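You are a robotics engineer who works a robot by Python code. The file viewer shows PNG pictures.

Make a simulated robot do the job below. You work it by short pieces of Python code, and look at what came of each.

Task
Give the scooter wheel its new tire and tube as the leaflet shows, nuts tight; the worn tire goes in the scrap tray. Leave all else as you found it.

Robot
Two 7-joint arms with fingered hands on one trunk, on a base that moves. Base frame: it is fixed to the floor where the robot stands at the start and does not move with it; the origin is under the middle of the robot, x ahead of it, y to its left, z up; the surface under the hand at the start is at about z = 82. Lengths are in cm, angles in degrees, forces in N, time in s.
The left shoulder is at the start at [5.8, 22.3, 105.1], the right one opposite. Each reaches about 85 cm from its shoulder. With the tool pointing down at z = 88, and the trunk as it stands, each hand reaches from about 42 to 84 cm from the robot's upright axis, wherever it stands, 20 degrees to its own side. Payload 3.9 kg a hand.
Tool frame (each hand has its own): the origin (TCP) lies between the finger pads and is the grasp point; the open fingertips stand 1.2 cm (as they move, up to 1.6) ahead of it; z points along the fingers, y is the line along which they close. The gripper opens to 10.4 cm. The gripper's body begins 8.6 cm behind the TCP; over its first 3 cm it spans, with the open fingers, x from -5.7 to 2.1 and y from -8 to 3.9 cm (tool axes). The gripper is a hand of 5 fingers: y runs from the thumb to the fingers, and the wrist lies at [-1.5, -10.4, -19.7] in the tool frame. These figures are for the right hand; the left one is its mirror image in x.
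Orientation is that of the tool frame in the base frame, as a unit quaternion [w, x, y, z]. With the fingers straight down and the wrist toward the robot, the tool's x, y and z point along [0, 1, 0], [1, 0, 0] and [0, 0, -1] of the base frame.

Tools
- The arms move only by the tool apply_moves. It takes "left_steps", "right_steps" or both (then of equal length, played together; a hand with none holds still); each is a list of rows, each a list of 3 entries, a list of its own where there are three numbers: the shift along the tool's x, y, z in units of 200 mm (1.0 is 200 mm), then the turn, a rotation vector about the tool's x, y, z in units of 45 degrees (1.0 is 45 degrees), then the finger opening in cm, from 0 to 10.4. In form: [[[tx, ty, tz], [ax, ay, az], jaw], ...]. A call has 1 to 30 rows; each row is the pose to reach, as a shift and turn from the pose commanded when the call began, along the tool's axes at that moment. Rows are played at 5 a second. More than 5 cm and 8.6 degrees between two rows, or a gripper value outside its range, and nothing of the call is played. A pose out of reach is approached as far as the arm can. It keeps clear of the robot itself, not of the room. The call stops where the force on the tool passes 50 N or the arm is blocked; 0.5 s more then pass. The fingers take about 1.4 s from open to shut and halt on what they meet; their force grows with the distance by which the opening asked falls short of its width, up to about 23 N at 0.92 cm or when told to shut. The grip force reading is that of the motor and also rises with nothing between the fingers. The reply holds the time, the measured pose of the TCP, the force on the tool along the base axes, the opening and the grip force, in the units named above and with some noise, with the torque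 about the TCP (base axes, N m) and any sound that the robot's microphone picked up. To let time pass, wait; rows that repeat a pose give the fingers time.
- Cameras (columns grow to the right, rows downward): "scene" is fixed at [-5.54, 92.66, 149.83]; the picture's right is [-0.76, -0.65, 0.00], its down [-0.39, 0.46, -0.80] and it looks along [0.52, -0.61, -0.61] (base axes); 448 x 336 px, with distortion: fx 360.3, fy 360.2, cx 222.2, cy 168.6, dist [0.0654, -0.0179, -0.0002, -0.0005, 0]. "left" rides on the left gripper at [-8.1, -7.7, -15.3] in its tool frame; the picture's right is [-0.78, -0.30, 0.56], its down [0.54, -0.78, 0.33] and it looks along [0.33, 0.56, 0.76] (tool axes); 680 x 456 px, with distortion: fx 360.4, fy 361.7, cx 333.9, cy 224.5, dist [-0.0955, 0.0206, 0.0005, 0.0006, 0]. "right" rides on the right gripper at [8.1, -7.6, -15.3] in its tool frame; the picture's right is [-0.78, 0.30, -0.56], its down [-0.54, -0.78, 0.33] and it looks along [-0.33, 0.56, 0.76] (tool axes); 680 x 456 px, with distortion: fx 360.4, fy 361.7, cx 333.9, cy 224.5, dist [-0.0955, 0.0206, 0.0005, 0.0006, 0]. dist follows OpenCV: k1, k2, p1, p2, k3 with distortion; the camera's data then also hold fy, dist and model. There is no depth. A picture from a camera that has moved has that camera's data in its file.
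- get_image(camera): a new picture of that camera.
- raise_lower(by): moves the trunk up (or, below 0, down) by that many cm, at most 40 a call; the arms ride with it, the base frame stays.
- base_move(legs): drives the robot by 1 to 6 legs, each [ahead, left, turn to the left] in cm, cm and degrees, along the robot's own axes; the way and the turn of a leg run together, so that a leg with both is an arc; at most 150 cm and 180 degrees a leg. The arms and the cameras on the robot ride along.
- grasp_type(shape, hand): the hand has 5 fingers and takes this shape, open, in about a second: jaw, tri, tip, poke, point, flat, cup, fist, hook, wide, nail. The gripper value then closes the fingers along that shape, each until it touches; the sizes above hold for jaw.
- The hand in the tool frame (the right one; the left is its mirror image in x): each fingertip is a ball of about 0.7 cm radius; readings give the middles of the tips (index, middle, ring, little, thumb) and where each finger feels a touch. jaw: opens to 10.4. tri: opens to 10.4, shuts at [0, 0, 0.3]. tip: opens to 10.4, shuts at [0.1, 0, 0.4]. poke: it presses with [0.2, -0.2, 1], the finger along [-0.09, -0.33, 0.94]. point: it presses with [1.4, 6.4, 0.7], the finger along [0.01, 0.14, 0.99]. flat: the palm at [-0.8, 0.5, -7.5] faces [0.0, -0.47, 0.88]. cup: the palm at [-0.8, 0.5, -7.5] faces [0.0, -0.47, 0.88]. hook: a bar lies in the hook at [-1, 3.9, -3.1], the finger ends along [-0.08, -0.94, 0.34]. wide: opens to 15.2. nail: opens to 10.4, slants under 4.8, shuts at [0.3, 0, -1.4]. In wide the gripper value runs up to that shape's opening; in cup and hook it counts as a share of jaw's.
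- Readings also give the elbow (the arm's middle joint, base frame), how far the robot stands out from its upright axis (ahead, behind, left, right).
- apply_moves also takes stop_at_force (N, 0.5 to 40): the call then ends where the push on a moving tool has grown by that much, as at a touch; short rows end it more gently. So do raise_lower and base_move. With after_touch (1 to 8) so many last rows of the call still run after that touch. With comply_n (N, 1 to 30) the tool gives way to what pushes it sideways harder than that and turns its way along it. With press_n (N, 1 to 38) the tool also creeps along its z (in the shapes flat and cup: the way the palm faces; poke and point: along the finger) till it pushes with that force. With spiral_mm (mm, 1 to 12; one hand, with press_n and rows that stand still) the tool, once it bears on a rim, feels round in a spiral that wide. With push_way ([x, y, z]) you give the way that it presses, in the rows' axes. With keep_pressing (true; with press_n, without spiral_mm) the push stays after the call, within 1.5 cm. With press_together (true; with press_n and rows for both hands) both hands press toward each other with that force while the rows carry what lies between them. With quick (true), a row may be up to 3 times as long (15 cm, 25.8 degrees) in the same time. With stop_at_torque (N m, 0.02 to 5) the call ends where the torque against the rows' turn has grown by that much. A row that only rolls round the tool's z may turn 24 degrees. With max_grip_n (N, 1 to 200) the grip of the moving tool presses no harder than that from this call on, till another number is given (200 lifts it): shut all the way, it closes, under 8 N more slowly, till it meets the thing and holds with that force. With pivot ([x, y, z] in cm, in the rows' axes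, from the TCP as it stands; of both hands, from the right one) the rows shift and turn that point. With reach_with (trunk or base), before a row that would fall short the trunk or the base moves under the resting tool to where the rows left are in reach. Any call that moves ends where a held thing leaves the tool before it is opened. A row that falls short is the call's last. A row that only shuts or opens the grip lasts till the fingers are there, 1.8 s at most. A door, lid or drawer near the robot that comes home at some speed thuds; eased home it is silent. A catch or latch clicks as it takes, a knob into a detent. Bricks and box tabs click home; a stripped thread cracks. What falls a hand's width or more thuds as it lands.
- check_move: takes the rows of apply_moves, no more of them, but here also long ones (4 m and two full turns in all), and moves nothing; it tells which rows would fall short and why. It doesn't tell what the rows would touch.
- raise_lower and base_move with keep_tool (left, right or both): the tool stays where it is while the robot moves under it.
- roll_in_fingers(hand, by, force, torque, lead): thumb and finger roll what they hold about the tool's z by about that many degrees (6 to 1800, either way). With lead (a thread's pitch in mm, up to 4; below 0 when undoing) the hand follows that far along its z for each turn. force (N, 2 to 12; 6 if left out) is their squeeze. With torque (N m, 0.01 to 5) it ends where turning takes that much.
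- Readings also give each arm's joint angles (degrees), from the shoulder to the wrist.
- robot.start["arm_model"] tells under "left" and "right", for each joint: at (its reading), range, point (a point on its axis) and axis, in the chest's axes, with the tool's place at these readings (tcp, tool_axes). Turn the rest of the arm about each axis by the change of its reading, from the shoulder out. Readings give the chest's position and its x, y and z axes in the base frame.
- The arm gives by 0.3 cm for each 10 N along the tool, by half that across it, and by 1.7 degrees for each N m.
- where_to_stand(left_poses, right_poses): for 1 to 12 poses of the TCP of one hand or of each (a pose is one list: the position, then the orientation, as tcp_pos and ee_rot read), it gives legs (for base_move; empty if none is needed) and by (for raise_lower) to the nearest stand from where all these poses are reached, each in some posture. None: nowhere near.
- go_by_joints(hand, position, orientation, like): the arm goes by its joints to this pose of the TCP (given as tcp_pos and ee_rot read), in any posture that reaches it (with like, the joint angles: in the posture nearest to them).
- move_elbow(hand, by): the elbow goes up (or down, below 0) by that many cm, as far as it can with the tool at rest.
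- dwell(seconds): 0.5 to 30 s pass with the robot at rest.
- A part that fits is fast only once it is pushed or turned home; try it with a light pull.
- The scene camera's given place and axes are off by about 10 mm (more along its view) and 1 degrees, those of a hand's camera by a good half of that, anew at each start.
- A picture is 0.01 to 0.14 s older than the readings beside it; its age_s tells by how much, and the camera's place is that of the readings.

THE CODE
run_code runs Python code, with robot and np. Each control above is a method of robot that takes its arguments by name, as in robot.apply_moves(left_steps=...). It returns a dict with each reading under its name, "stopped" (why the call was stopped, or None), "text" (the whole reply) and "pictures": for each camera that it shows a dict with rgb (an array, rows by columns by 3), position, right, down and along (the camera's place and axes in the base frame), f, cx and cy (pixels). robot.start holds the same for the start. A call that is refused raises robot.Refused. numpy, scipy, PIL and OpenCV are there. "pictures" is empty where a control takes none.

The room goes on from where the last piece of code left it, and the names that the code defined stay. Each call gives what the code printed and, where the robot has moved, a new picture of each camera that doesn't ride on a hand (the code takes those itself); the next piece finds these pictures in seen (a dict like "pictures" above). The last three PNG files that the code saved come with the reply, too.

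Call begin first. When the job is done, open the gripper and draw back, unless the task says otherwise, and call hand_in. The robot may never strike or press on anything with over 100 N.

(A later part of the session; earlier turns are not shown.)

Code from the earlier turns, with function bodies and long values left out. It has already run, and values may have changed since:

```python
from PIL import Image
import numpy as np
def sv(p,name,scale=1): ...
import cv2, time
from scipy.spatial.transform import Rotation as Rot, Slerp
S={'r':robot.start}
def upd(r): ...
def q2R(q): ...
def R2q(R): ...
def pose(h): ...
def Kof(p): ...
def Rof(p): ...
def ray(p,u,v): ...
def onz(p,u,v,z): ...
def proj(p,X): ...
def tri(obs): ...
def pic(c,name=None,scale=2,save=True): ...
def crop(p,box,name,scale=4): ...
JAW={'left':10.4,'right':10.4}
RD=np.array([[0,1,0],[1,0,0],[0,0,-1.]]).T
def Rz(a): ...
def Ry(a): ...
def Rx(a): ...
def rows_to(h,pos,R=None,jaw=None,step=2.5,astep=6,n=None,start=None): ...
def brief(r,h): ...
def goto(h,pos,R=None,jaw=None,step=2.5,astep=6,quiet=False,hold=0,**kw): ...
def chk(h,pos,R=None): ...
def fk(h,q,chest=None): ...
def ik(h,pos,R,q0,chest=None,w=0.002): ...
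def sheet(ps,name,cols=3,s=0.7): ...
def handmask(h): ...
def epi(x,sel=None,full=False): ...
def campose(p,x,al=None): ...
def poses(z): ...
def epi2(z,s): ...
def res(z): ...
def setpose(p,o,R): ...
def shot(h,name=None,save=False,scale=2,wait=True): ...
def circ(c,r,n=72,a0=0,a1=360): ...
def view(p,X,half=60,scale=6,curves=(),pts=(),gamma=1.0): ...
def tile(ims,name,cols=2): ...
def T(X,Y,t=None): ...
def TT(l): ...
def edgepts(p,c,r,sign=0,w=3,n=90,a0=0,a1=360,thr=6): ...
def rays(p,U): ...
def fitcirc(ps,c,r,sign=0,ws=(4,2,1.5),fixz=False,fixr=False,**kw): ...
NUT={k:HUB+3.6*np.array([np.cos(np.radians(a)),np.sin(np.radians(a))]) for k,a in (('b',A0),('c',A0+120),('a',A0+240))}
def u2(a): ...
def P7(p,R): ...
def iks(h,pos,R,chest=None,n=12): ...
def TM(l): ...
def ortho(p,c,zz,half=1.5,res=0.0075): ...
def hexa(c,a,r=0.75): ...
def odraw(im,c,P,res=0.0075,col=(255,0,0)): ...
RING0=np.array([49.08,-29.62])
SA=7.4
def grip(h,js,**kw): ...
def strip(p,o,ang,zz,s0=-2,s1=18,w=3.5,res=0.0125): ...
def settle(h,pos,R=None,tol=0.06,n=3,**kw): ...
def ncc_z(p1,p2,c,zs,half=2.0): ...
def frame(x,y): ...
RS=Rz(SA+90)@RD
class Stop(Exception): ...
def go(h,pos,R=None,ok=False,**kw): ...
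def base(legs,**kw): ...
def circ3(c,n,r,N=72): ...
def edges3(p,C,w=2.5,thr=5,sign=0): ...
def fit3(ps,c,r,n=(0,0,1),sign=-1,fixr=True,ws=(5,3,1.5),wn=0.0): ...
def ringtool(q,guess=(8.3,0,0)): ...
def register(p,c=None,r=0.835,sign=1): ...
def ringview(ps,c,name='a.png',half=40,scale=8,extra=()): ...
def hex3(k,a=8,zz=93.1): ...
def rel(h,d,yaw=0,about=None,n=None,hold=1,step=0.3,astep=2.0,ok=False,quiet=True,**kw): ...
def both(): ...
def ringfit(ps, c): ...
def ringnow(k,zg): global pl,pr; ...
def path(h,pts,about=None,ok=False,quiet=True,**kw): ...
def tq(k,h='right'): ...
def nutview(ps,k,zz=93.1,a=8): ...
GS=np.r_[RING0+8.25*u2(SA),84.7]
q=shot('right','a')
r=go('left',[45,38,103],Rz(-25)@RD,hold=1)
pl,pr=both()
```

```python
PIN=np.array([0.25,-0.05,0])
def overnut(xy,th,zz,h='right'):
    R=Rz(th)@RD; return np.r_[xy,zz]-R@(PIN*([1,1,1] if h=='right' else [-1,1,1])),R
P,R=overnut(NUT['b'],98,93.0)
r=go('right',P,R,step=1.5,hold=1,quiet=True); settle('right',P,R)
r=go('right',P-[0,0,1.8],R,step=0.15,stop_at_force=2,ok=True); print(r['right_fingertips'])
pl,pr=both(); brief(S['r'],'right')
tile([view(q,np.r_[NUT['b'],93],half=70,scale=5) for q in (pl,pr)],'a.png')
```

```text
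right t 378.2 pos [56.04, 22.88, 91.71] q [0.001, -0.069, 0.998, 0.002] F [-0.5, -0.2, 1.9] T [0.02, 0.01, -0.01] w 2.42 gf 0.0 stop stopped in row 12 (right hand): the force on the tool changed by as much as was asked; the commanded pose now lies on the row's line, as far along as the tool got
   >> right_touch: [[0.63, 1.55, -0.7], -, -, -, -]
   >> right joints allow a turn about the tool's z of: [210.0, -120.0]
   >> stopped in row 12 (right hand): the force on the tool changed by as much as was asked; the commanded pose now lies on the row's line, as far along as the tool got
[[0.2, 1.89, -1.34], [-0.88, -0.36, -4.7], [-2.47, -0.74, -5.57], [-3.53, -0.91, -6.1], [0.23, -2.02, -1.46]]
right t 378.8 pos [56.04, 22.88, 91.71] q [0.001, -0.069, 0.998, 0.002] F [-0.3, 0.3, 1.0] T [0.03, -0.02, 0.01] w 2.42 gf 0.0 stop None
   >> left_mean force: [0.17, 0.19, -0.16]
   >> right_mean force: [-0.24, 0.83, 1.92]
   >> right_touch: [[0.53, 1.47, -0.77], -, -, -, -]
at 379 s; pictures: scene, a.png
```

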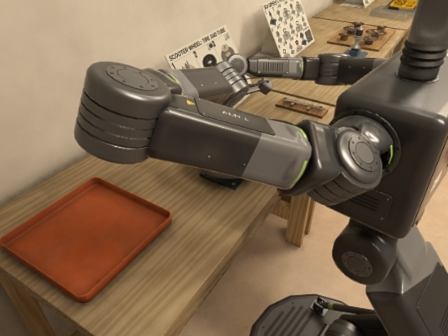

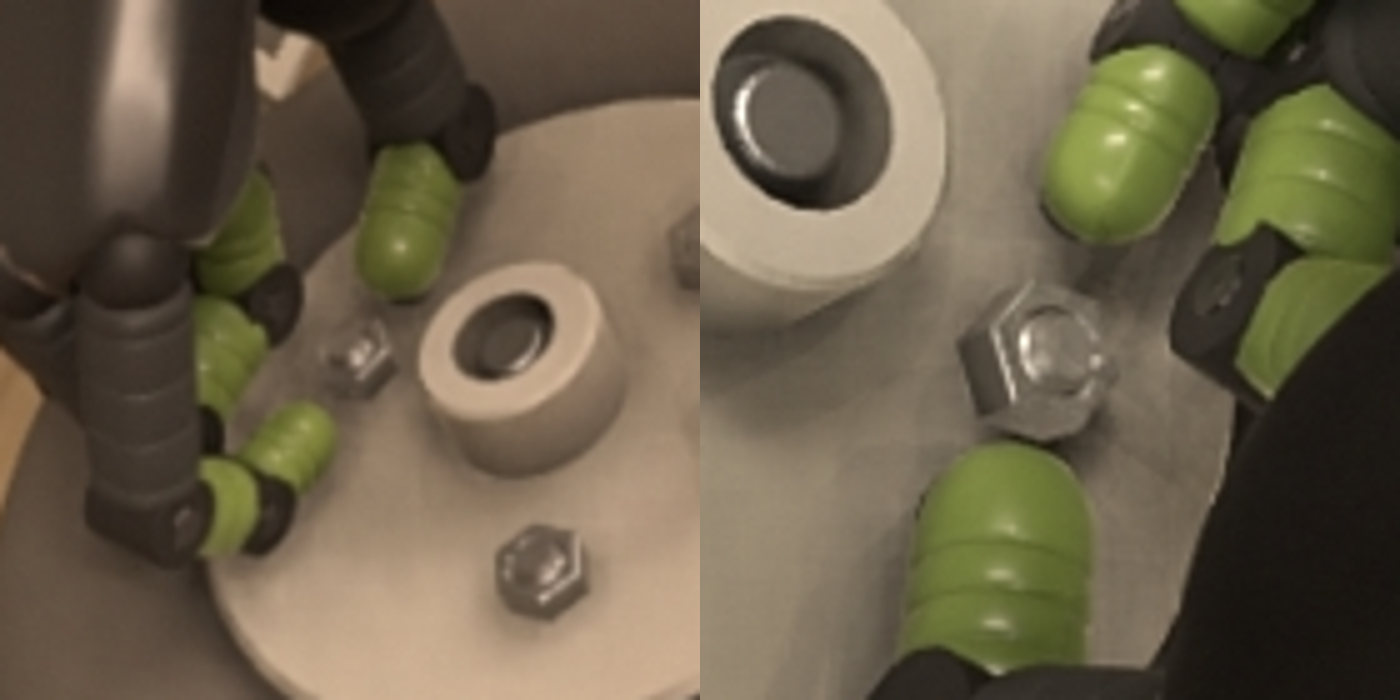

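```python
rel('right',[0,0,0.12],n=1)
def roll(h,by,**kw):
    t0=S['r']['time']
    r=upd(robot.roll_in_fingers(hand=h,by=by,**kw)); brief(r,h); print('   dt',round(r['time']-t0,1),'tips',[r[h+'_fingertips'][i] for i in (0,4)]); return r
r=roll('right',-150,force=6,lead=-1.25)
pl,pr=both()
tile([view(q,np.r_[NUT['b'],93],half=70,scale=5) for q in (pl,pr)],'a.png')
```

```text
right t 418.1 pos [55.87, 23.09, 93.73] q [-0.01, -0.061, 0.998, -0.001] F [-0.3, 1.0, 0.9] T [0.0, -0.02, 0.01] w 0.0 gf 6.0 stop the grip shut on nothing
   >> left_mean force: [-0.01, 0.09, -0.03]
   >> right_mean force: [0.0, 0.0, 0.05]
   >> fingers rolled: -60.0
   >> strokes: 1
   >> stopped: the grip shut on nothing
   dt 38.8 tips [[0.44, 0.25, -1.46], [0.34, -0.7, -1.46]]
at 419 s; pictures: scene, a.png
```

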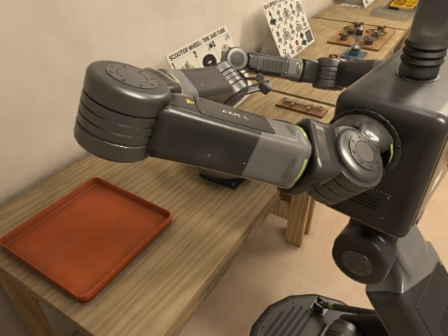

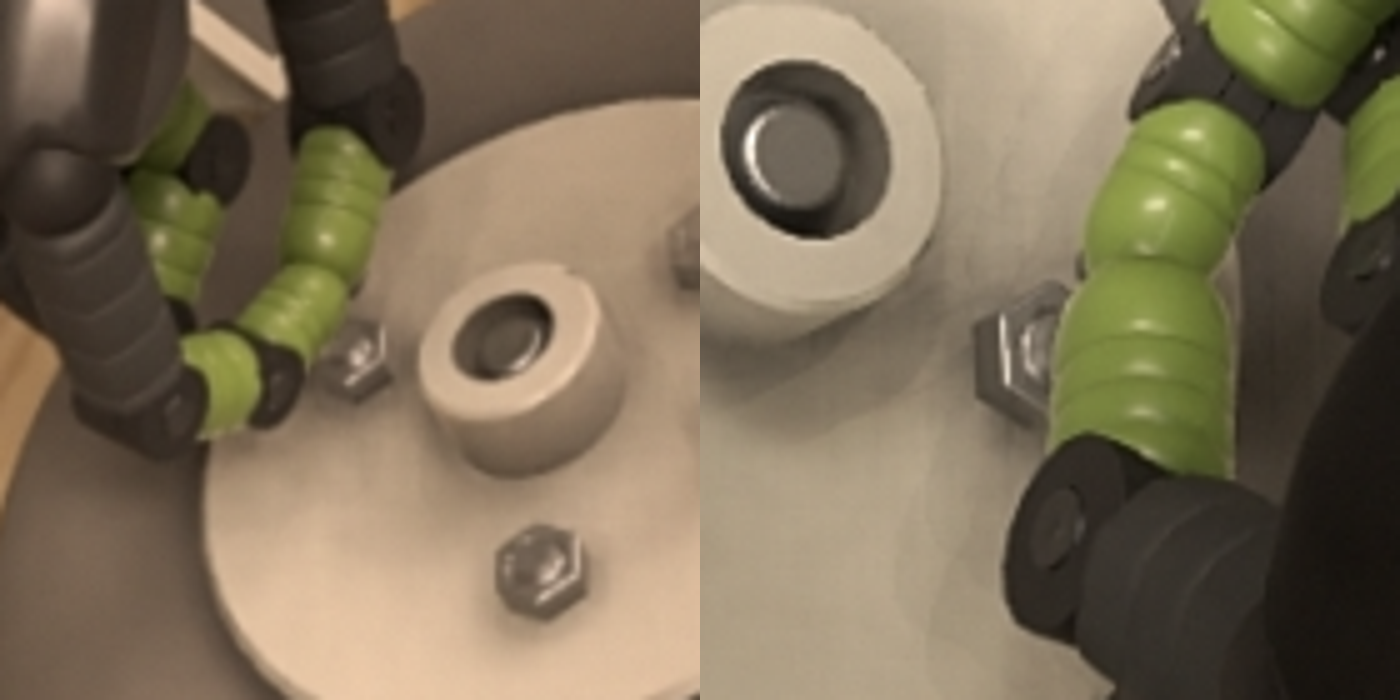

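```python
def nutang(q,k,zz):
    """hex angle of nut from outline edges in the rectified picture"""
    return odraw(ortho(q,NUT[k],zz,1.3,0.006),NUT[k],hexa(NUT[k],8,0.76),0.006)
r=grip('right',[2.4,2.4])
P,R=overnut(NUT['b'],98,91.8)
settle('right',P+[0,0,1],R); r=go('right',P,R,step=0.25,stop_at_force=3,ok=True,hold=1)
q0=shot('right'); register(q0)
r=roll('right',-90,force=6)
q1=shot('right'); register(q1)
Image.fromarray(np.hstack([nutang(q,'b',93.1) for q in (q0,q1)])).save('a.png')
```

```text
right t 419.8 pos [55.87, 23.09, 93.73] q [-0.01, -0.061, 0.998, -0.001] F [-0.2, 0.4, 0.6] T [-0.01, -0.01, 0.02] w 2.32 gf 0.1 stop None
   >> left_mean force: [-0.12, -0.19, 0.07]
   >> right_mean force: [0.1, 0.2, -0.12]
   >> right joints allow a turn about the tool's z of: [210.0, -120.0]
   tips [[0.16, 1.9, -1.35], [-0.83, -0.41, -4.71], [-2.53, -0.68, -5.58], [-3.6, -0.81, -6.19], [0.35, -1.97, -1.46]]
right t 423.5 pos [56.12, 23.01, 91.78] q [0.001, -0.069, 0.998, 0.0] F [0.4, 0.5, 0.4] T [0.0, 0.02, 0.02] w 2.32 gf 0.0 stop None
   >> right_touch: [[0.61, 1.47, -0.62], -, -, -, -]
   >> right joints allow a turn about the tool's z of: [210.0, -120.0]
right t 437.3 pos [56.16, 23.02, 91.78] q [0.001, -0.069, 0.998, 0.0] F [-0.3, 0.0, 0.9] T [0.0, -0.02, 0.04] w 1.58 gf 0.1 stop None
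   >> left_mean force: [0.12, -0.19, -0.02]
   >> right_mean force: [-0.4, 0.14, 0.67]
   >> fingers rolled: -89.0
   >> strokes: 5
   dt 13.3 tips [[0.34, 1.46, -1.27], [0.3, -1.59, -1.57]]
at 438 s; pictures: scene, a.png
```

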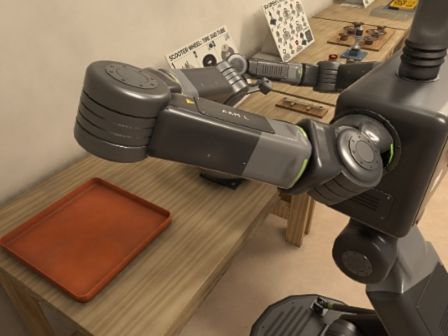

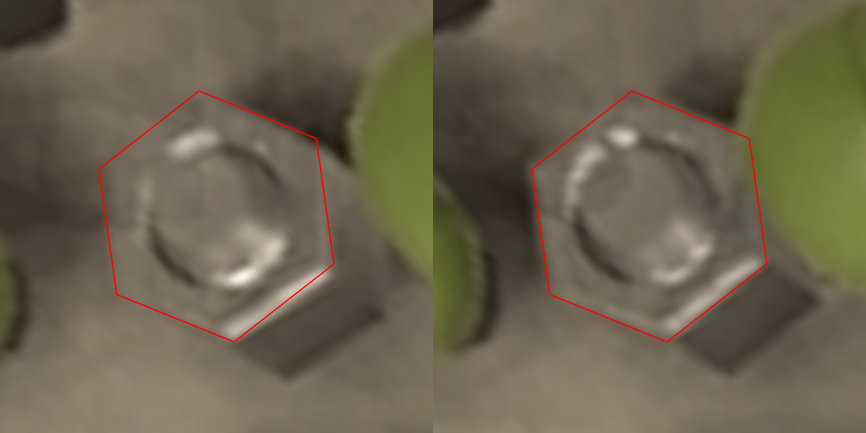

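```python
def nutshot(k,zz=93.1,h='right'):
    q=shot(h)
    try: register(q)
    except Exception as e: pass
    return nutang(q,k,zz)
ims=[]
r=grip('right',[0,0,0],max_grip_n=8); ims.append(nutshot('b'))
r=rel('right',[0,0,0],yaw=20,about=NUT['b'],astep=7,quiet=False); print(r['right_fingertips'][0],r['right_fingertips'][4]); ims.append(nutshot('b'))
r=rel('right',[0,0,0],yaw=17,about=NUT['b'],astep=7,quiet=False); print(r['right_fingertips'][0],r['right_fingertips'][4]); ims.append(nutshot('b'))
r=grip('right',[2.3,2.3]); ims.append(nutshot('b'))
Image.fromarray(np.vstack([np.hstack(ims[:2]),np.hstack(ims[2:])])).save('a.png')
```

```text
right t 439.7 pos [56.15, 23.05, 91.83] q [0.001, -0.069, 0.998, 0.0] F [0.3, 0.7, 1.0] T [0.02, -0.03, 0.0] w 0.81 gf 8.5 stop None
   >> left_mean force: [0.19, -0.13, -0.02]
   >> right_mean force: [0.13, 0.44, 0.6]
   >> right_touch: [[-0.06, 0.45, -0.94], -, -, -, [0.11, -0.81, -1.12]]
   >> right joints allow a turn about the tool's z of: [210.0, -120.0]
   tips [[0.29, 1.0, -1.33], [-0.95, -0.37, -5.67], [-2.42, -0.7, -6.39], [-3.56, -0.74, -6.88], [0.26, -1.27, -1.47]]
right t 441.3 pos [56.15, 22.99, 91.92] q [-0.001, -0.243, 0.97, 0.001] F [1.7, 1.7, 0.0] T [0.03, 0.05, -0.01] w 0.74 gf 7.9 stop None
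   >> right_touch: [[0.15, 0.48, -0.96], -, -, -, [0.14, -0.73, -1.01]]
   >> right joints allow a turn about the tool's z of: [230.0, -100.0]
[0.29, 1.0, -1.33] [0.26, -1.27, -1.47]
right t 443.0 pos [56.1, 23.04, 91.82] q [0.001, -0.385, 0.923, 0.001] F [-1.0, -0.8, -0.6] T [0.03, -0.06, 0.01] w 0.73 gf 8.3 stop None
   >> right_touch: [[0.12, 0.46, -0.97], -, -, -, [0.1, -0.86, -1.02]]
   >> right joints allow a turn about the tool's z of: [240.0, -80.0]
[0.29, 1.0, -1.33] [0.26, -1.27, -1.47]
right t 445.2 pos [56.13, 23.08, 91.81] q [0.001, -0.385, 0.923, 0.002] F [1.3, 0.3, 0.6] T [-0.03, -0.01, -0.03] w 2.36 gf 0.0 stop None
   >> left_mean force: [-0.16, 0.05, -0.18]
   >> right_mean force: [-0.48, -0.17, -0.04]
   >> right joints allow a turn about the tool's z of: [240.0, -80.0]
   tips [[0.24, 1.83, -1.43], [-0.89, -0.51, -4.82], [-2.49, -0.69, -5.63], [-3.55, -0.87, -6.36], [0.23, -2.01, -1.51]]
at 446 s; pictures: scene, a.png
```

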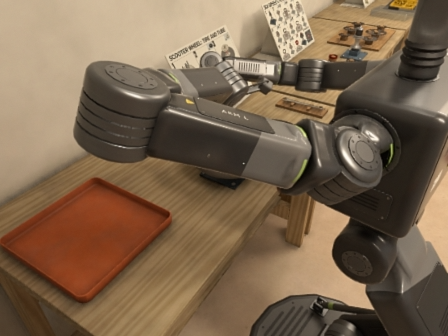

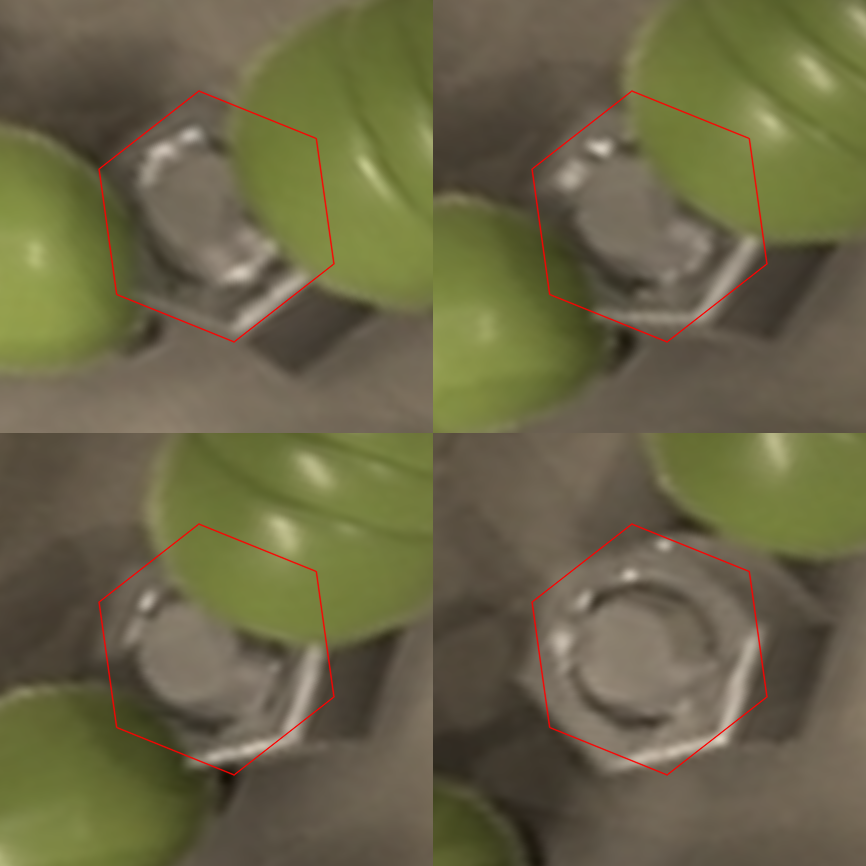

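```python
def stroke_rows(h,about,ang,dz,jaw_open=2.25,back=True,n=8):
    p0,R0=pose(h); about=np.r_[about[:2],p0[2]]
    def row(a,z_,j):
        pk=about+Rz(a)@(p0-about)+[0,0,z_]; return [list(R0.T@(pk-p0)/20),list(R0.T@np.array([0,0,a])/45),float(j)]
    rows=[row(0,0,0)]*2+[row(ang*k/n,dz*k/n,0) for k in range(1,n+1)]+[row(ang,dz,0)]
    if back: rows+=[row(ang,dz,jaw_open)]*2+[row(ang*(1-k/n),dz,jaw_open) for k in range(1,n+1)]+[row(0,dz,jaw_open)]
    return rows
def strokes(k,th0,ang,z0,dz,N,h='right',F=8,fmax=12):
    for i in range(N):
        P,R=overnut(NUT[k],th0,z0+dz*i,h)
        p0,R0=pose(h)
        if np.linalg.norm(p0-P)>0.13 or np.degrees(Rot.from_matrix(R0.T@R).magnitude())>1.5: go(h,P,R,quiet=True,hold=1,astep=7.5)
        r=upd(robot.apply_moves(**{h+'_steps':stroke_rows(h,NUT[k],ang,dz)},max_grip_n=F)); JAW[h]=2.25
        if r['stopped']: brief(r,h); raise Stop(r['stopped'])
        extra=[l for l in r['text'].split('\n') if 'sound' in l or 'hear' in l]
        if extra: print(i,extra)
    brief(r,h)
    return z0+dz*N
JAW['right']=2.25
t0=time.time()
zb=strokes('b',70,60,91.85,0.125/6,12)
print(time.time()-t0,zb)
pl,pr=both()
tile([view(q,np.r_[NUT['b'],93.2],half=45,scale=7,curves=[hex3('b',10,93.1),hex3('b',10,93.35)]) for q in (pl,pr)],'a.png')
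```

```text
right t 528.3 pos [56.21, 22.82, 91.79] q [-0.002, 0.174, 0.985, 0.002] F [-0.9, -0.3, 0.4] T [0.03, 0.02, 0.01] w 2.42 gf 0.0 stop None
   >> right joints allow a turn about the tool's z of: [180.0, -150.0]
91.59128904342651 92.1
at 529 s; pictures: scene, a.png
```

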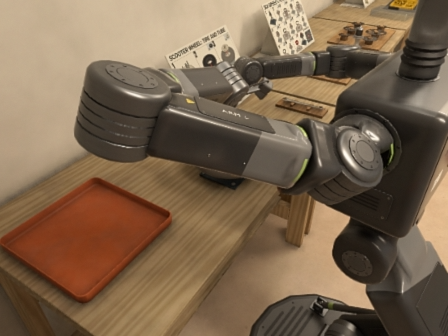

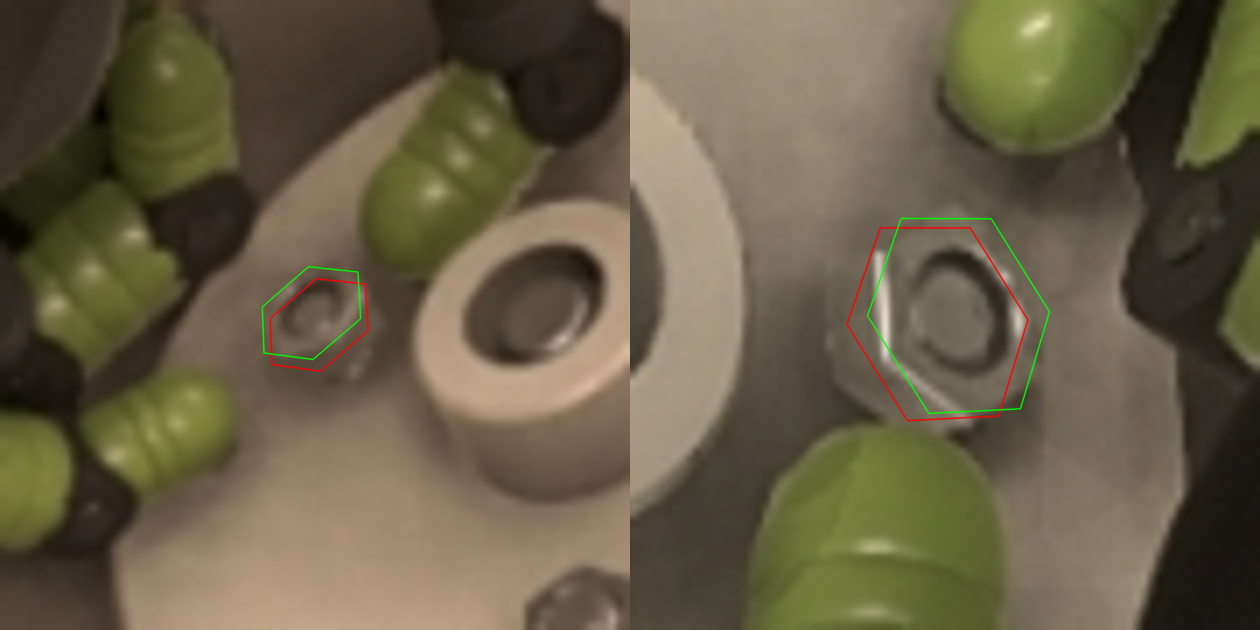

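```python
P,R=overnut(NUT['b'],70,zb)
def pp(tag): r=S['r']; print(tag,r['right_tcp_pos'],r['right_wrist_force'],r['right_gripper_width'],r['right_joint angles'],r['chest position'])
pp('now')
go('right',P,R,quiet=True,hold=1); pp('corr')
upd(robot.apply_moves(right_steps=[[[0,0,0],[0,0,0],0]]*2,max_grip_n=8)); JAW['right']=0; pp('closed')
rel('right',[0,0,0.02],yaw=60,about=NUT['b'],astep=7.5); pp('turned')
upd(robot.apply_moves(right_steps=[[[0,0,0],[0,0,0],2.25]]*2)); JAW['right']=2.25; pp('open')
rel('right',[0,0,0],yaw=-60,about=NUT['b'],astep=7.5); pp('back')
upd(robot.dwell(seconds=1)); pp('dwell')
zb+=0.02; NS={'b':13}
```

```text
now [56.2, 22.81, 91.8] [0.2, 0.1, -0.5] 2.42 [75.4, 32.6, -79.5, 94.9, 83.2, -56.0, -11.1] [6.09, 25.23, 118.63]
corr [56.19, 22.87, 92.2] [0.2, -0.2, -0.5] 2.42 [75.8, 32.6, -79.5, 95.4, 82.9, -56.5, -10.5] [6.09, 25.23, 118.63]
closed [56.19, 22.88, 92.27] [0.0, 1.0, 1.9] 0.77 [75.9, 32.6, -79.5, 95.4, 82.9, -56.6, -10.5] [6.08, 25.23, 118.64]
turned [55.97, 23.03, 92.29] [0.1, -2.6, 3.1] 0.76 [77.7, 16.4, -75.8, 63.9, 110.3, -88.7, -83.9] [6.13, 25.26, 118.61]
open [55.97, 23.1, 92.31] [0.7, -0.3, 0.3] 2.27 [77.6, 16.3, -75.9, 64.0, 110.1, -88.6, -83.7] [6.13, 25.27, 118.61]
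back [56.17, 22.84, 92.24] [-0.9, 0.0, 0.6] 2.29 [77.3, 32.8, -81.2, 95.4, 84.1, -55.4, -10.4] [5.99, 25.3, 118.42]
dwell [56.14, 22.81, 92.25] [-0.1, 0.3, -0.3] 2.29 [77.3, 32.8, -81.2, 95.4, 84.2, -55.5, -10.5] [6.0, 25.3, 118.42]
at 538 s; pictures: scene
```

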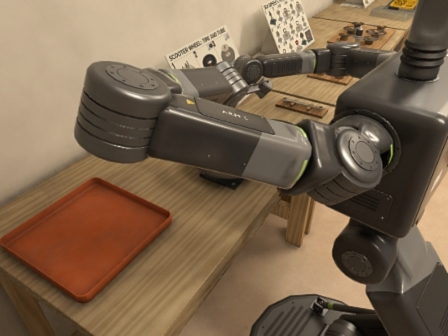

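```python
def zfor(n): return 91.82+max(0,n*0.125/6-0.15)
def undo(k,th0,N,h='right'):
    for i in range(N):
        P,R=overnut(NUT[k],th0,zfor(NS[k]),h)
        settle(h,P,R,tol=0.12,n=2,astep=7.5)
        r=upd(robot.apply_moves(**{h+'_steps':stroke_rows(h,NUT[k],60,0.02)},max_grip_n=8)); JAW[h]=2.25
        if r['stopped']: brief(r,h); raise Stop(r['stopped'])
        NS[k]+=1
        extra=[l for l in r['text'].split('\n') if 'sound' in l or 'hear' in l]
        if extra: print(i,extra)
    print(k,NS[k],r[h+'_tcp_pos'])
def look_nut(k,name='a.png',a=8):
    global pl,pr
    pl,pr=both(); zz=93.1+NS[k]*0.125/6
    tile([view(q,np.r_[NUT[k],zz],half=45,scale=7,curves=[hex3(k,a,zz)]) for q in (pl,pr)],name)
NS['b']=14
undo('b',70,12)
look_nut('b',a=40)
```

```text
b 26 [56.06, 22.68, 92.23]
at 627 s; pictures: scene, a.png
```

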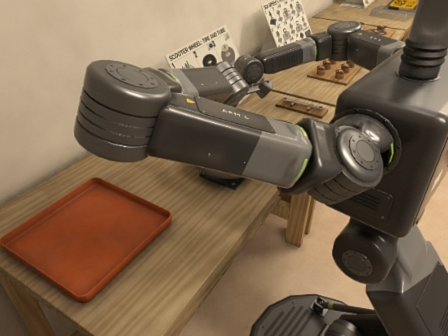

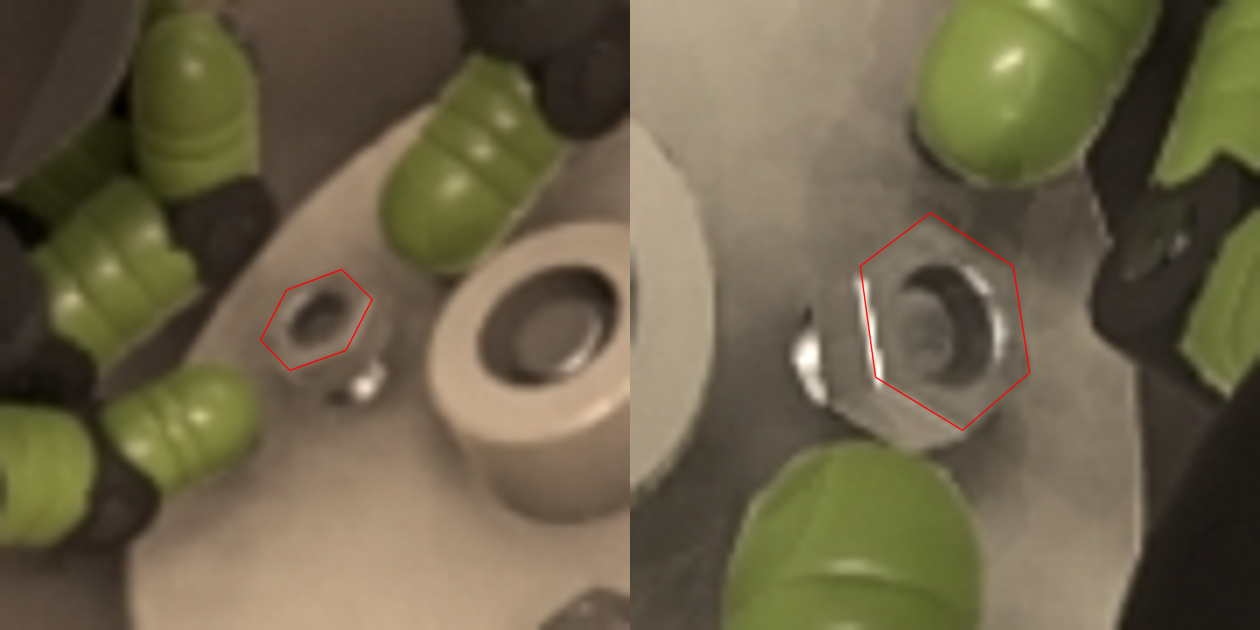

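```python
def setjaw(h,j,n=2,**kw):
    JAW[h]=j; r=upd(robot.apply_moves(**{h+'_steps':[[[0,0,0],[0,0,0],float(j)]]*n},**kw))
    if r['stopped']: brief(r,h); raise Stop(r['stopped'])
    return r
def undo_test(k,th0,N,h='right'):
    for i in range(N):
        P,R=overnut(NUT[k],th0,zfor(NS[k]),h)
        go(h,P,R,quiet=True,hold=1,astep=7.5); settle(h,P,R,tol=0.1,n=2,astep=7.5)
        r=upd(robot.apply_moves(**{h+'_steps':stroke_rows(h,NUT[k],60,0.02,back=False)},max_grip_n=8)); JAW[h]=0
        if r['stopped']: brief(r,h); raise Stop(r['stopped'])
        NS[k]+=1; f0=r[h+'_wrist_force'][2]; z0=r[h+'_tcp_pos'][2]
        r=rel(h,[0,0,0.3],n=2,hold=3)
        f=r[h+'_mean force'][2]
        print(NS[k],'z',z0,'->',r[h+'_tcp_pos'][2],'Fz',f0,'->',f,'w',r[h+'_gripper_width'],[l for l in r['text'].split('\n') if 'sound' in l or 'hear' in l])
        if f>-0.7: return True
        rel(h,[0,0,-0.3],n=2,hold=0); setjaw(h,2.25)
    return False
free=undo_test('b',70,6); print(free)
look_nut('b',a=40)
```

```text
27 z 92.25 -> 92.67 Fz 2.1 -> 0.06 w 0.83 []
True
at 633 s; pictures: scene, a.png
```

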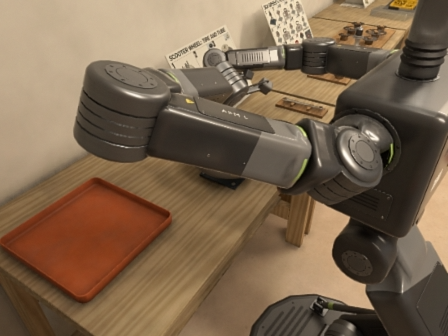

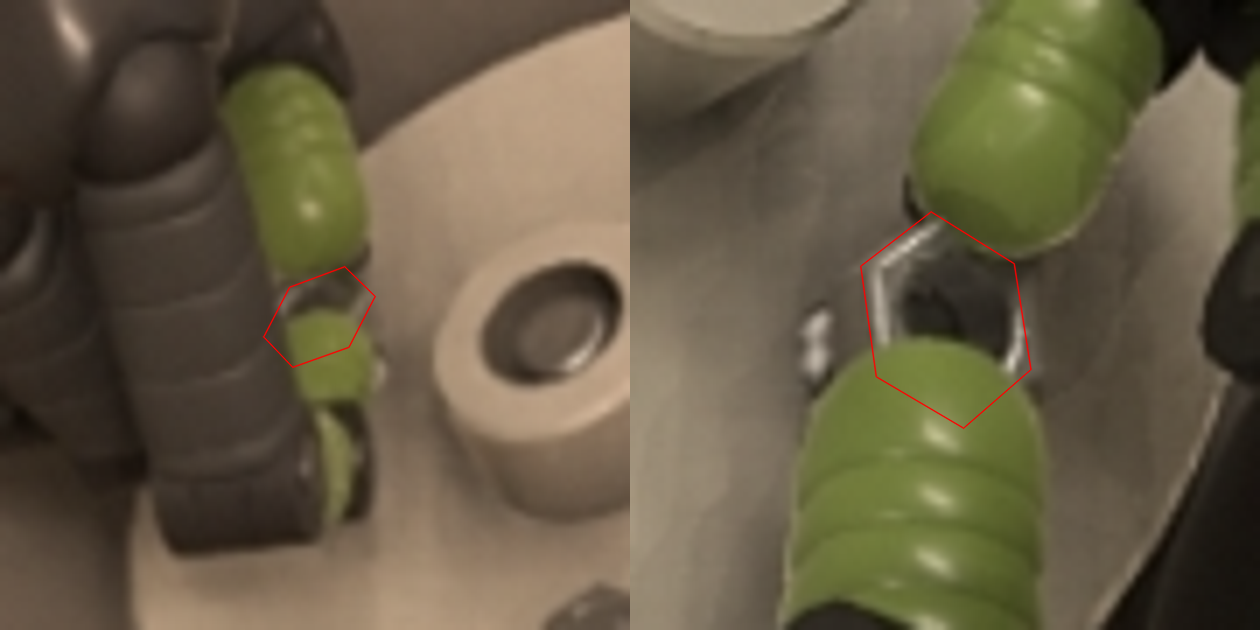

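```python
r=rel('right',[0,0,0.25],n=2,hold=3,quiet=False); print(r['right_fingertips'][0],r['right_fingertips'][4])
look_nut('b',a=40)
```

```text
right t 633.7 pos [55.97, 23.17, 92.73] q [0.0, -0.339, 0.941, -0.001] F [0.3, 0.3, -0.8] T [-0.05, -0.01, 0.03] w 0.83 gf 8.3 stop None
   >> left_mean force: [-0.41, 0.16, 0.07]
   >> right_mean force: [-0.14, 0.46, 0.22]
   >> right_touch: [[0.01, 0.5, -0.95], -, -, -, [0.12, -0.74, -1.03]]
   >> right joints allow a turn about the tool's z of: [240.0, -90.0]
[0.33, 1.11, -1.32] [0.21, -1.33, -1.43]
at 634 s; pictures: scene, a.png
```

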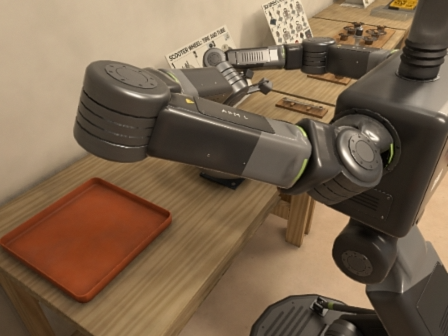

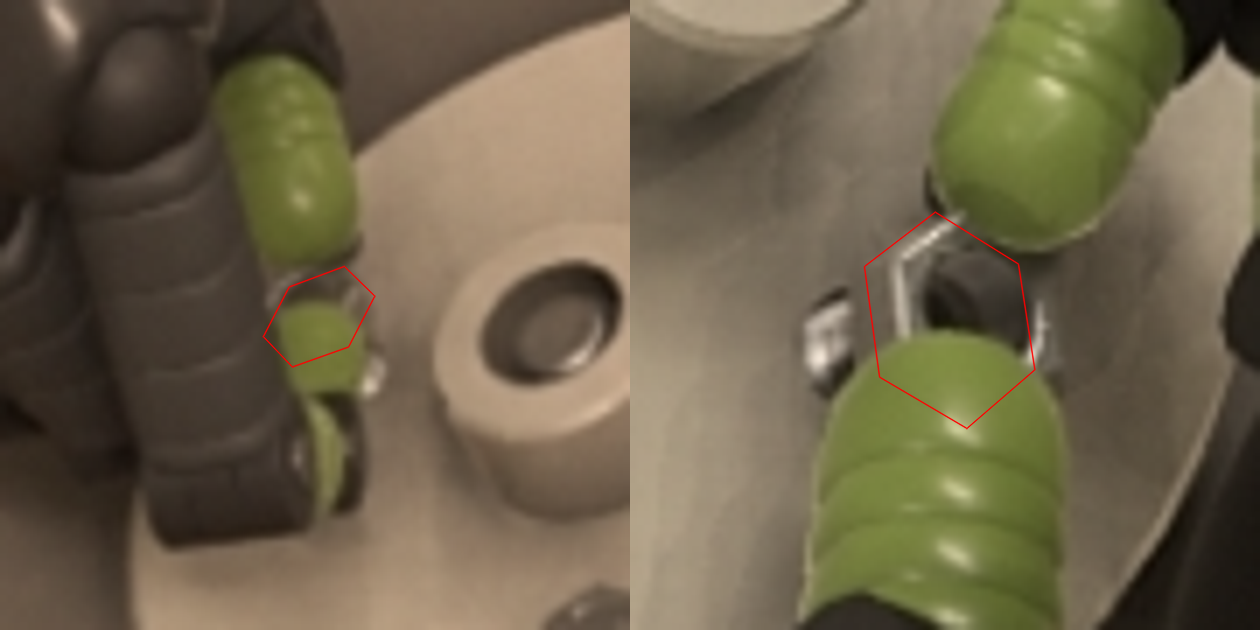

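```python
r=rel('right',[0,0,1.0],n=4,hold=1,stop_at_force=3)
r=rel('right',[0,0,4],step=1,hold=0); print(r['right_gripper_width'])
r=go('left',[52,58,106],Rz(-40)@RD,quiet=True)
PARK={'b':np.array([41.,47]),'c':np.array([41.,42]),'a':np.array([41.,37])}
def putdown(k,th=38):
    P,R=overnut(PARK[k],th,97)
    r=go('right',P,R,step=2,quiet=True); print(r['right_joint angles'],r['right_gripper_width'])
    P,R=overnut(PARK[k],th,83.0)
    r=go('right',P,R,step=1.5,hold=1,quiet=True); assert r['right_gripper_width']>0.5
    r=go('right',P-[0,0,1.8],R,step=0.15,stop_at_force=1.5,ok=True)
    q0=shot('right')
    setjaw('right',1.5,1); setjaw('right',2.3,2)
    r=rel('right',[0,0,3],step=0.7)
    q1=shot('right'); 
    tile([view(q,np.r_[PARK[k],82.8],half=60,scale=5) for q in (q0,q1)],'a.png')
    r=rel('right',[0,0,12],step=2,hold=0)
putdown('b')
```

```text
0.83
[97.1, -8.6, -96.0, 101.5, 56.8, -72.7, 79.7] 0.81
right t 648.5 pos [41.31, 46.73, 81.64] q [-0.001, 0.44, 0.898, -0.001] F [1.0, -0.1, 0.3] T [0.02, -0.03, -0.06] w 0.82 gf 7.7 stop stopped in row 12 (right hand): the force on the tool changed by as much as was asked; the commanded pose now lies on the row's line, as far along as the tool got
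   >> right_touch: [[-0.09, 0.46, -0.75], -, -, -, [0.01, -0.74, -0.83]]
   >> right joints allow a turn about the tool's z of: [40.0, -110.0]
   >> stopped in row 12 (right hand): the force on the tool changed by as much as was asked; the commanded pose now lies on the row's line, as far along as the tool got
at 655 s; pictures: scene, a.png
```

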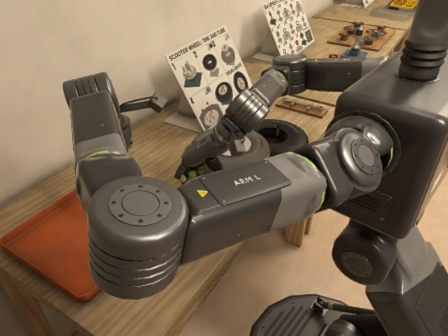

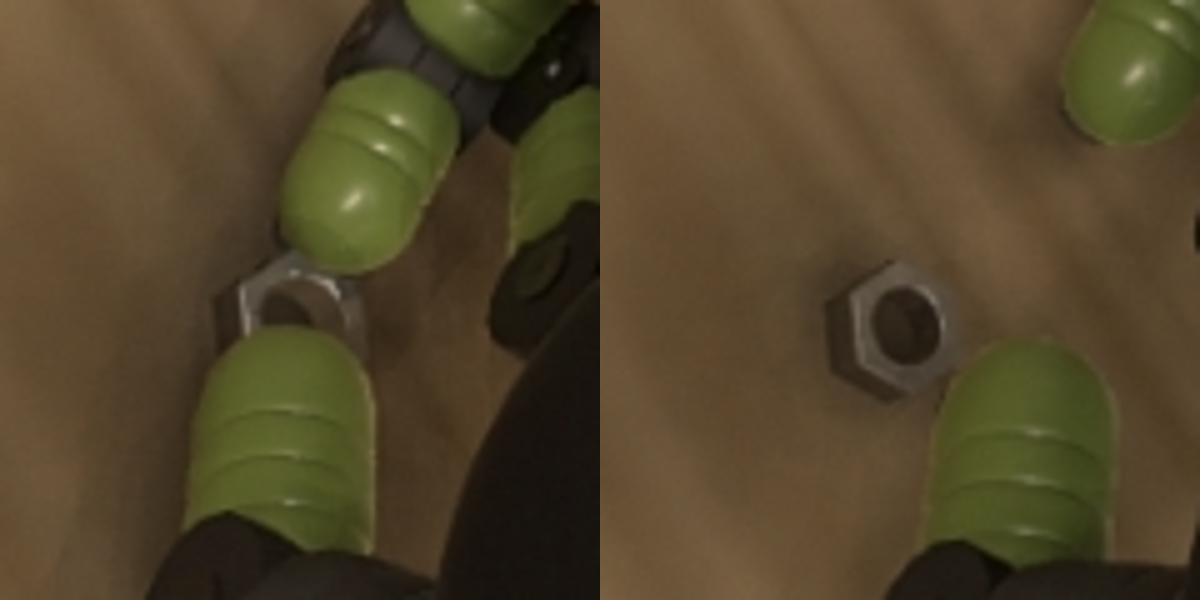

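```python
P,R=overnut(NUT['c'],38,98)
r=go('right',P,R,quiet=True)
r=go('left',[50,42,104],Rz(-45)@RD,quiet=True)
P,R=overnut(NUT['c'],-6,93.2); r=go('right',P,R,step=1.2,hold=1); settle('right',P,R); print(S['r']['right_joint angles'])
P,R=overnut(NUT['c'],-6,91.82); r=go('right',P,R,step=0.25,hold=1,stop_at_force=3,ok=True)
pl,pr=both(); sv(pl,'a.png',2); sv(pr,'b.png',2)
```

```text
right t 661.5 pos [50.24, 24.82, 93.15] q [0.002, 0.743, 0.669, 0.001] F [-0.3, 0.1, -0.5] T [-0.01, 0.02, -0.03] w 2.33 gf 0.1 stop None
   >> right joints allow a turn about the tool's z of: [80.0, -240.0]
[77.7, 19.3, -86.2, 115.9, 40.9, -100.7, 96.5]
right t 665.7 pos [50.1, 24.9, 91.95] q [0.002, 0.742, 0.67, -0.001] F [0.4, -0.9, 0.8] T [-0.01, -0.02, -0.02] w 2.33 gf 0.1 stop stopped in row 8 (right hand): the force on the tool changed by as much as was asked; the commanded pose now lies on the row's line, as far along as the tool got
   >> right_touch: [-, [-1.14, 3.13, -2.21], -, -, -]
   >> right joints allow a turn about the tool's z of: [80.0, -240.0]
   >> stopped in row 8 (right hand): the force on the tool changed by as much as was asked; the commanded pose now lies on the row's line, as far along as the tool got
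Traceback (most recent call last):
  File "code52", line 17, in both
    a=shot('left'); b=shot('right',wait=False); register(a); register(b); return a,b
                                                             ~~~~~~~~^^^
  File "code51", line 5, in register
    v,k,e=fitcirc([p],c,r,sign,ws=(5,2,1.5),fixz=True,fixr=True)
          ~~~~~~~^^^^^^^^^^^^^^^^^^^^^^^^^^^^^^^^^^^^^^^^^^^^^^^
  File "code14", line 32, in fitcirc
    s=least_squares(f,v,loss='cauchy',f_scale=0.04); v=s.x
  File "code14", line 31, in f
    return np.r_[np.concatenate([np.linalg.norm((o+d*((v[2]-o[2])/d[:,2])[:,None])[:,:2]-v[:2],axis=1)-v[3] for o,d in E]),100*fixz*(v[2]-v0[2]),100*fixr*(v[3]-v0[3])]
                 ~~~~~~~~~~~~~~^^^^^^^^^^^^^^^^^^^^^^^^^^^^^^^^^^^^^^^^^^^^^^^^^^^^^^^^^^^^^^^^^^^^^^^^^^^^^^^^^^^^^^^^^^^
ValueError: need at least one array to concatenate
at 666 s; pictures: scene
```

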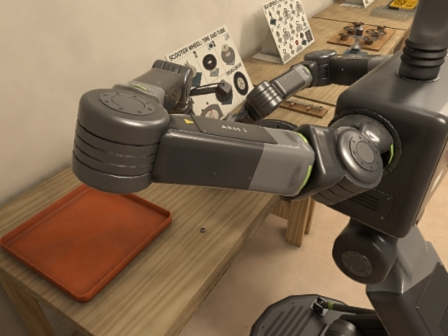

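```python
BETA={'right':0,'left':0}
def overnut(xy,th,zz,h='right',beta=None):
    b=BETA[h] if beta is None else beta
    R=Rz(th)@RD@Ry(b); pin=np.array([0.25 if h=='right' else -0.25,-0.05,-1.4])
    return np.r_[xy,zz+1.4]-R@pin,R
_reg=register
def register(p,*a,**k):
    try:
        o=p['position'].copy(); out=_reg(p,*a,**k)
        if np.linalg.norm(out[0])>0.3 or out[1]<40: p['position']=o; return None
        return out
    except Exception as e: return None
rel('right',[0,0,1.2],n=3)
BETA['right']=-15
P,R=overnut(NUT['c'],-6,93.0); r=go('right',P,R,step=1.2,hold=1); settle('right',P,R); print(S['r']['right_joint angles'])
P,R=overnut(NUT['c'],-6,91.82); r=go('right',P,R,step=0.25,hold=1,stop_at_force=3,ok=True); print(P)
pl,pr=both(); sv(pl,'a.png',2); sv(pr,'b.png',2)
```

```text
right t 668.1 pos [49.93, 24.47, 93.17] q [0.087, 0.736, 0.664, -0.098] F [-0.3, 1.3, -0.2] T [-0.02, -0.01, 0.0] w 2.33 gf 0.0 stop None
   >> right joints allow a turn about the tool's z of: [60.0, -210.0]
[88.7, 10.3, -97.3, 108.3, 51.3, -105.1, 96.8]
right t 671.9 pos [50.06, 24.5, 91.9] q [0.087, 0.736, 0.664, -0.096] F [0.4, 0.7, 0.9] T [-0.01, -0.05, 0.02] w 2.34 gf 0.1 stop None
   >> right_touch: [[0.64, 1.38, -0.71], -, -, -, -]
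   >> right joints allow a turn about the tool's z of: [70.0, -210.0]
[50.065 24.537 91.932]
at 672 s; pictures: scene, a.png, b.png
```

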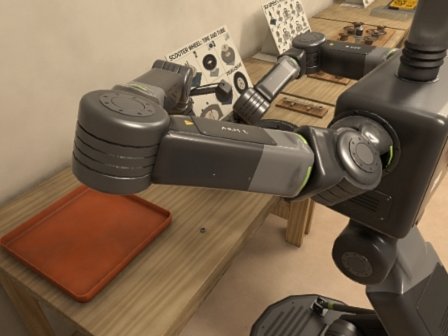

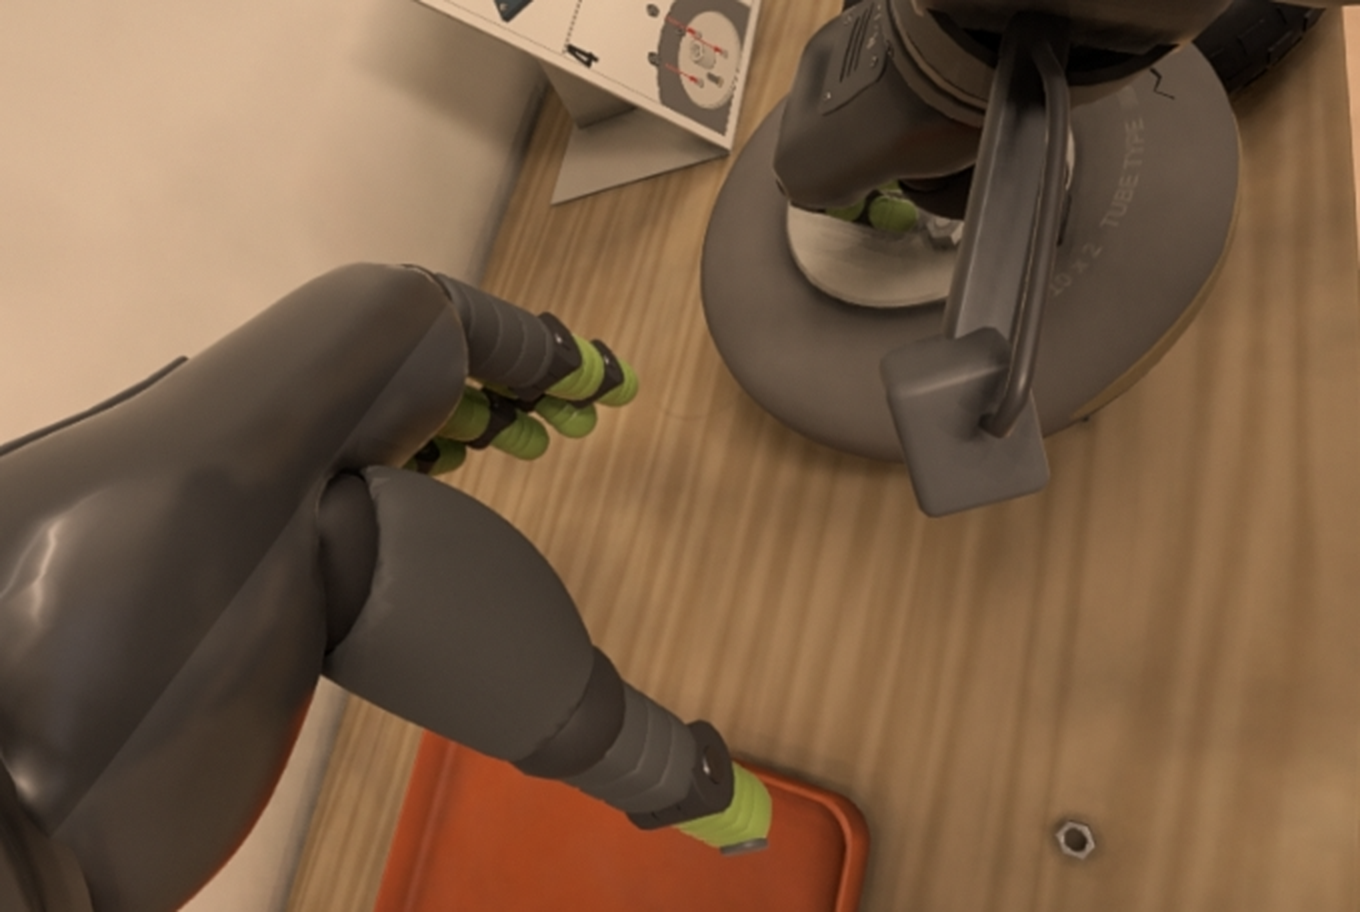

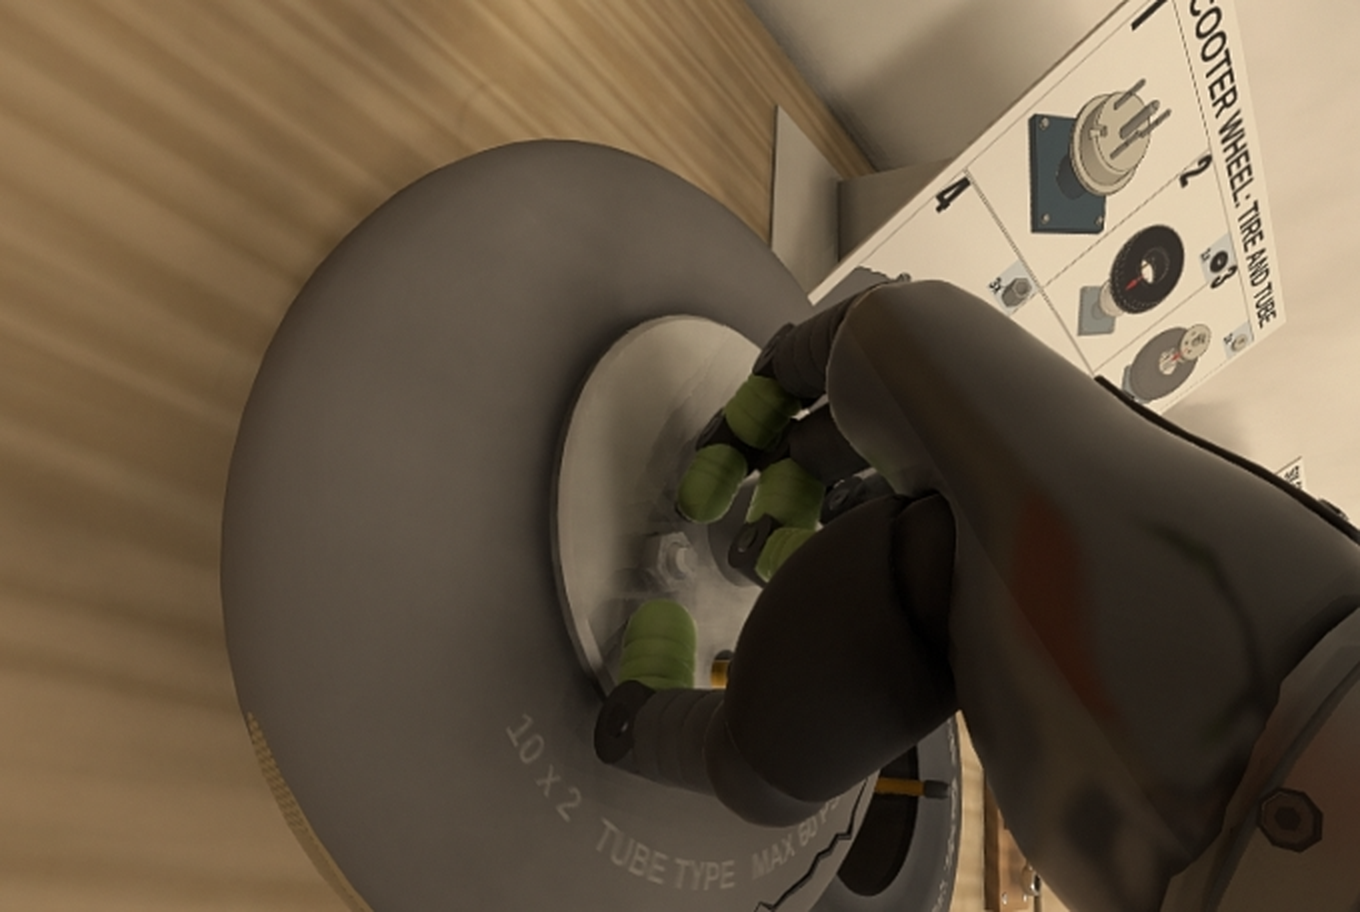

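```python
r=go('left',[58,48,106],Rz(-70)@RD,quiet=True)
ims=[nutshot('c')]
r=grip('right',[0,0,0],max_grip_n=8); ims.append(nutshot('c'))
r=rel('right',[0,0,0],yaw=22,about=NUT['c'],astep=7.5,quiet=False); print(r['right_fingertips'][0],r['right_fingertips'][4]); ims.append(nutshot('c'))
r=rel('right',[0,0,0],yaw=23,about=NUT['c'],astep=7.8,quiet=False); print(r['right_fingertips'][0],r['right_fingertips'][4]); ims.append(nutshot('c'))
r=grip('right',[2.25,2.25]); ims.append(nutshot('c')); ims.append(nutshot('c',h='left'))
Image.fromarray((255*(np.vstack([np.hstack(ims[:3]),np.hstack(ims[3:])])/255.)**0.7).astype(np.uint8)).save('a.png')
q=shot('right','b')
```

```text
right t 676.4 pos [50.09, 24.5, 91.93] q [0.087, 0.736, 0.664, -0.098] F [0.5, 0.6, 1.5] T [0.03, 0.03, -0.02] w 1.01 gf 8.1 stop None
   >> left_mean force: [-0.05, 0.11, -0.04]
   >> right_mean force: [0.94, -0.36, 2.25]
   >> right_touch: [[0.52, 0.74, -0.99], -, -, -, [0.27, -0.8, -1.06]]
   >> right joints allow a turn about the tool's z of: [100.0, -240.0]
   tips [[0.28, 1.06, -1.38], [-0.92, -0.34, -5.47], [-2.36, -0.74, -6.33], [-3.59, -0.83, -6.77], [0.29, -1.3, -1.63]]
right t 677.8 pos [50.43, 24.51, 91.95] q [0.104, 0.593, 0.794, -0.081] F [1.9, 0.5, 0.2] T [0.01, 0.01, -0.04] w 0.93 gf 7.8 stop None
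   >> right_touch: [[0.59, 0.7, -0.82], -, -, -, [0.29, -0.72, -0.85]]
   >> right joints allow a turn about the tool's z of: [100.0, -230.0]
[0.28, 1.06, -1.38] [0.3, -1.36, -1.48]
right t 679.3 pos [50.61, 24.7, 92.06] q [0.118, 0.424, 0.896, -0.058] F [0.8, -0.7, 0.6] T [0.03, 0.0, 0.03] w 0.94 gf 8.4 stop None
   >> right_touch: [[0.64, 0.7, -0.82], -, -, -, [0.29, -0.8, -0.84]]
   >> right joints allow a turn about the tool's z of: [120.0, -210.0]
[0.28, 1.06, -1.38] [0.3, -1.36, -1.48]
right t 681.4 pos [50.61, 24.73, 92.06] q [0.118, 0.426, 0.895, -0.058] F [-0.7, -0.5, 0.0] T [-0.03, 0.0, 0.0] w 2.25 gf 0.1 stop None
   >> left_mean force: [-0.07, -0.2, 0.07]
   >> right_mean force: [0.08, -0.43, 0.37]
   >> right joints allow a turn about the tool's z of: [120.0, -210.0]
   tips [[0.29, 1.96, -1.38], [-0.89, -0.33, -4.91], [-2.48, -0.75, -5.66], [-3.63, -0.77, -6.17], [0.27, -1.88, -1.54]]
at 683 s; pictures: scene, a.png, b.png
```

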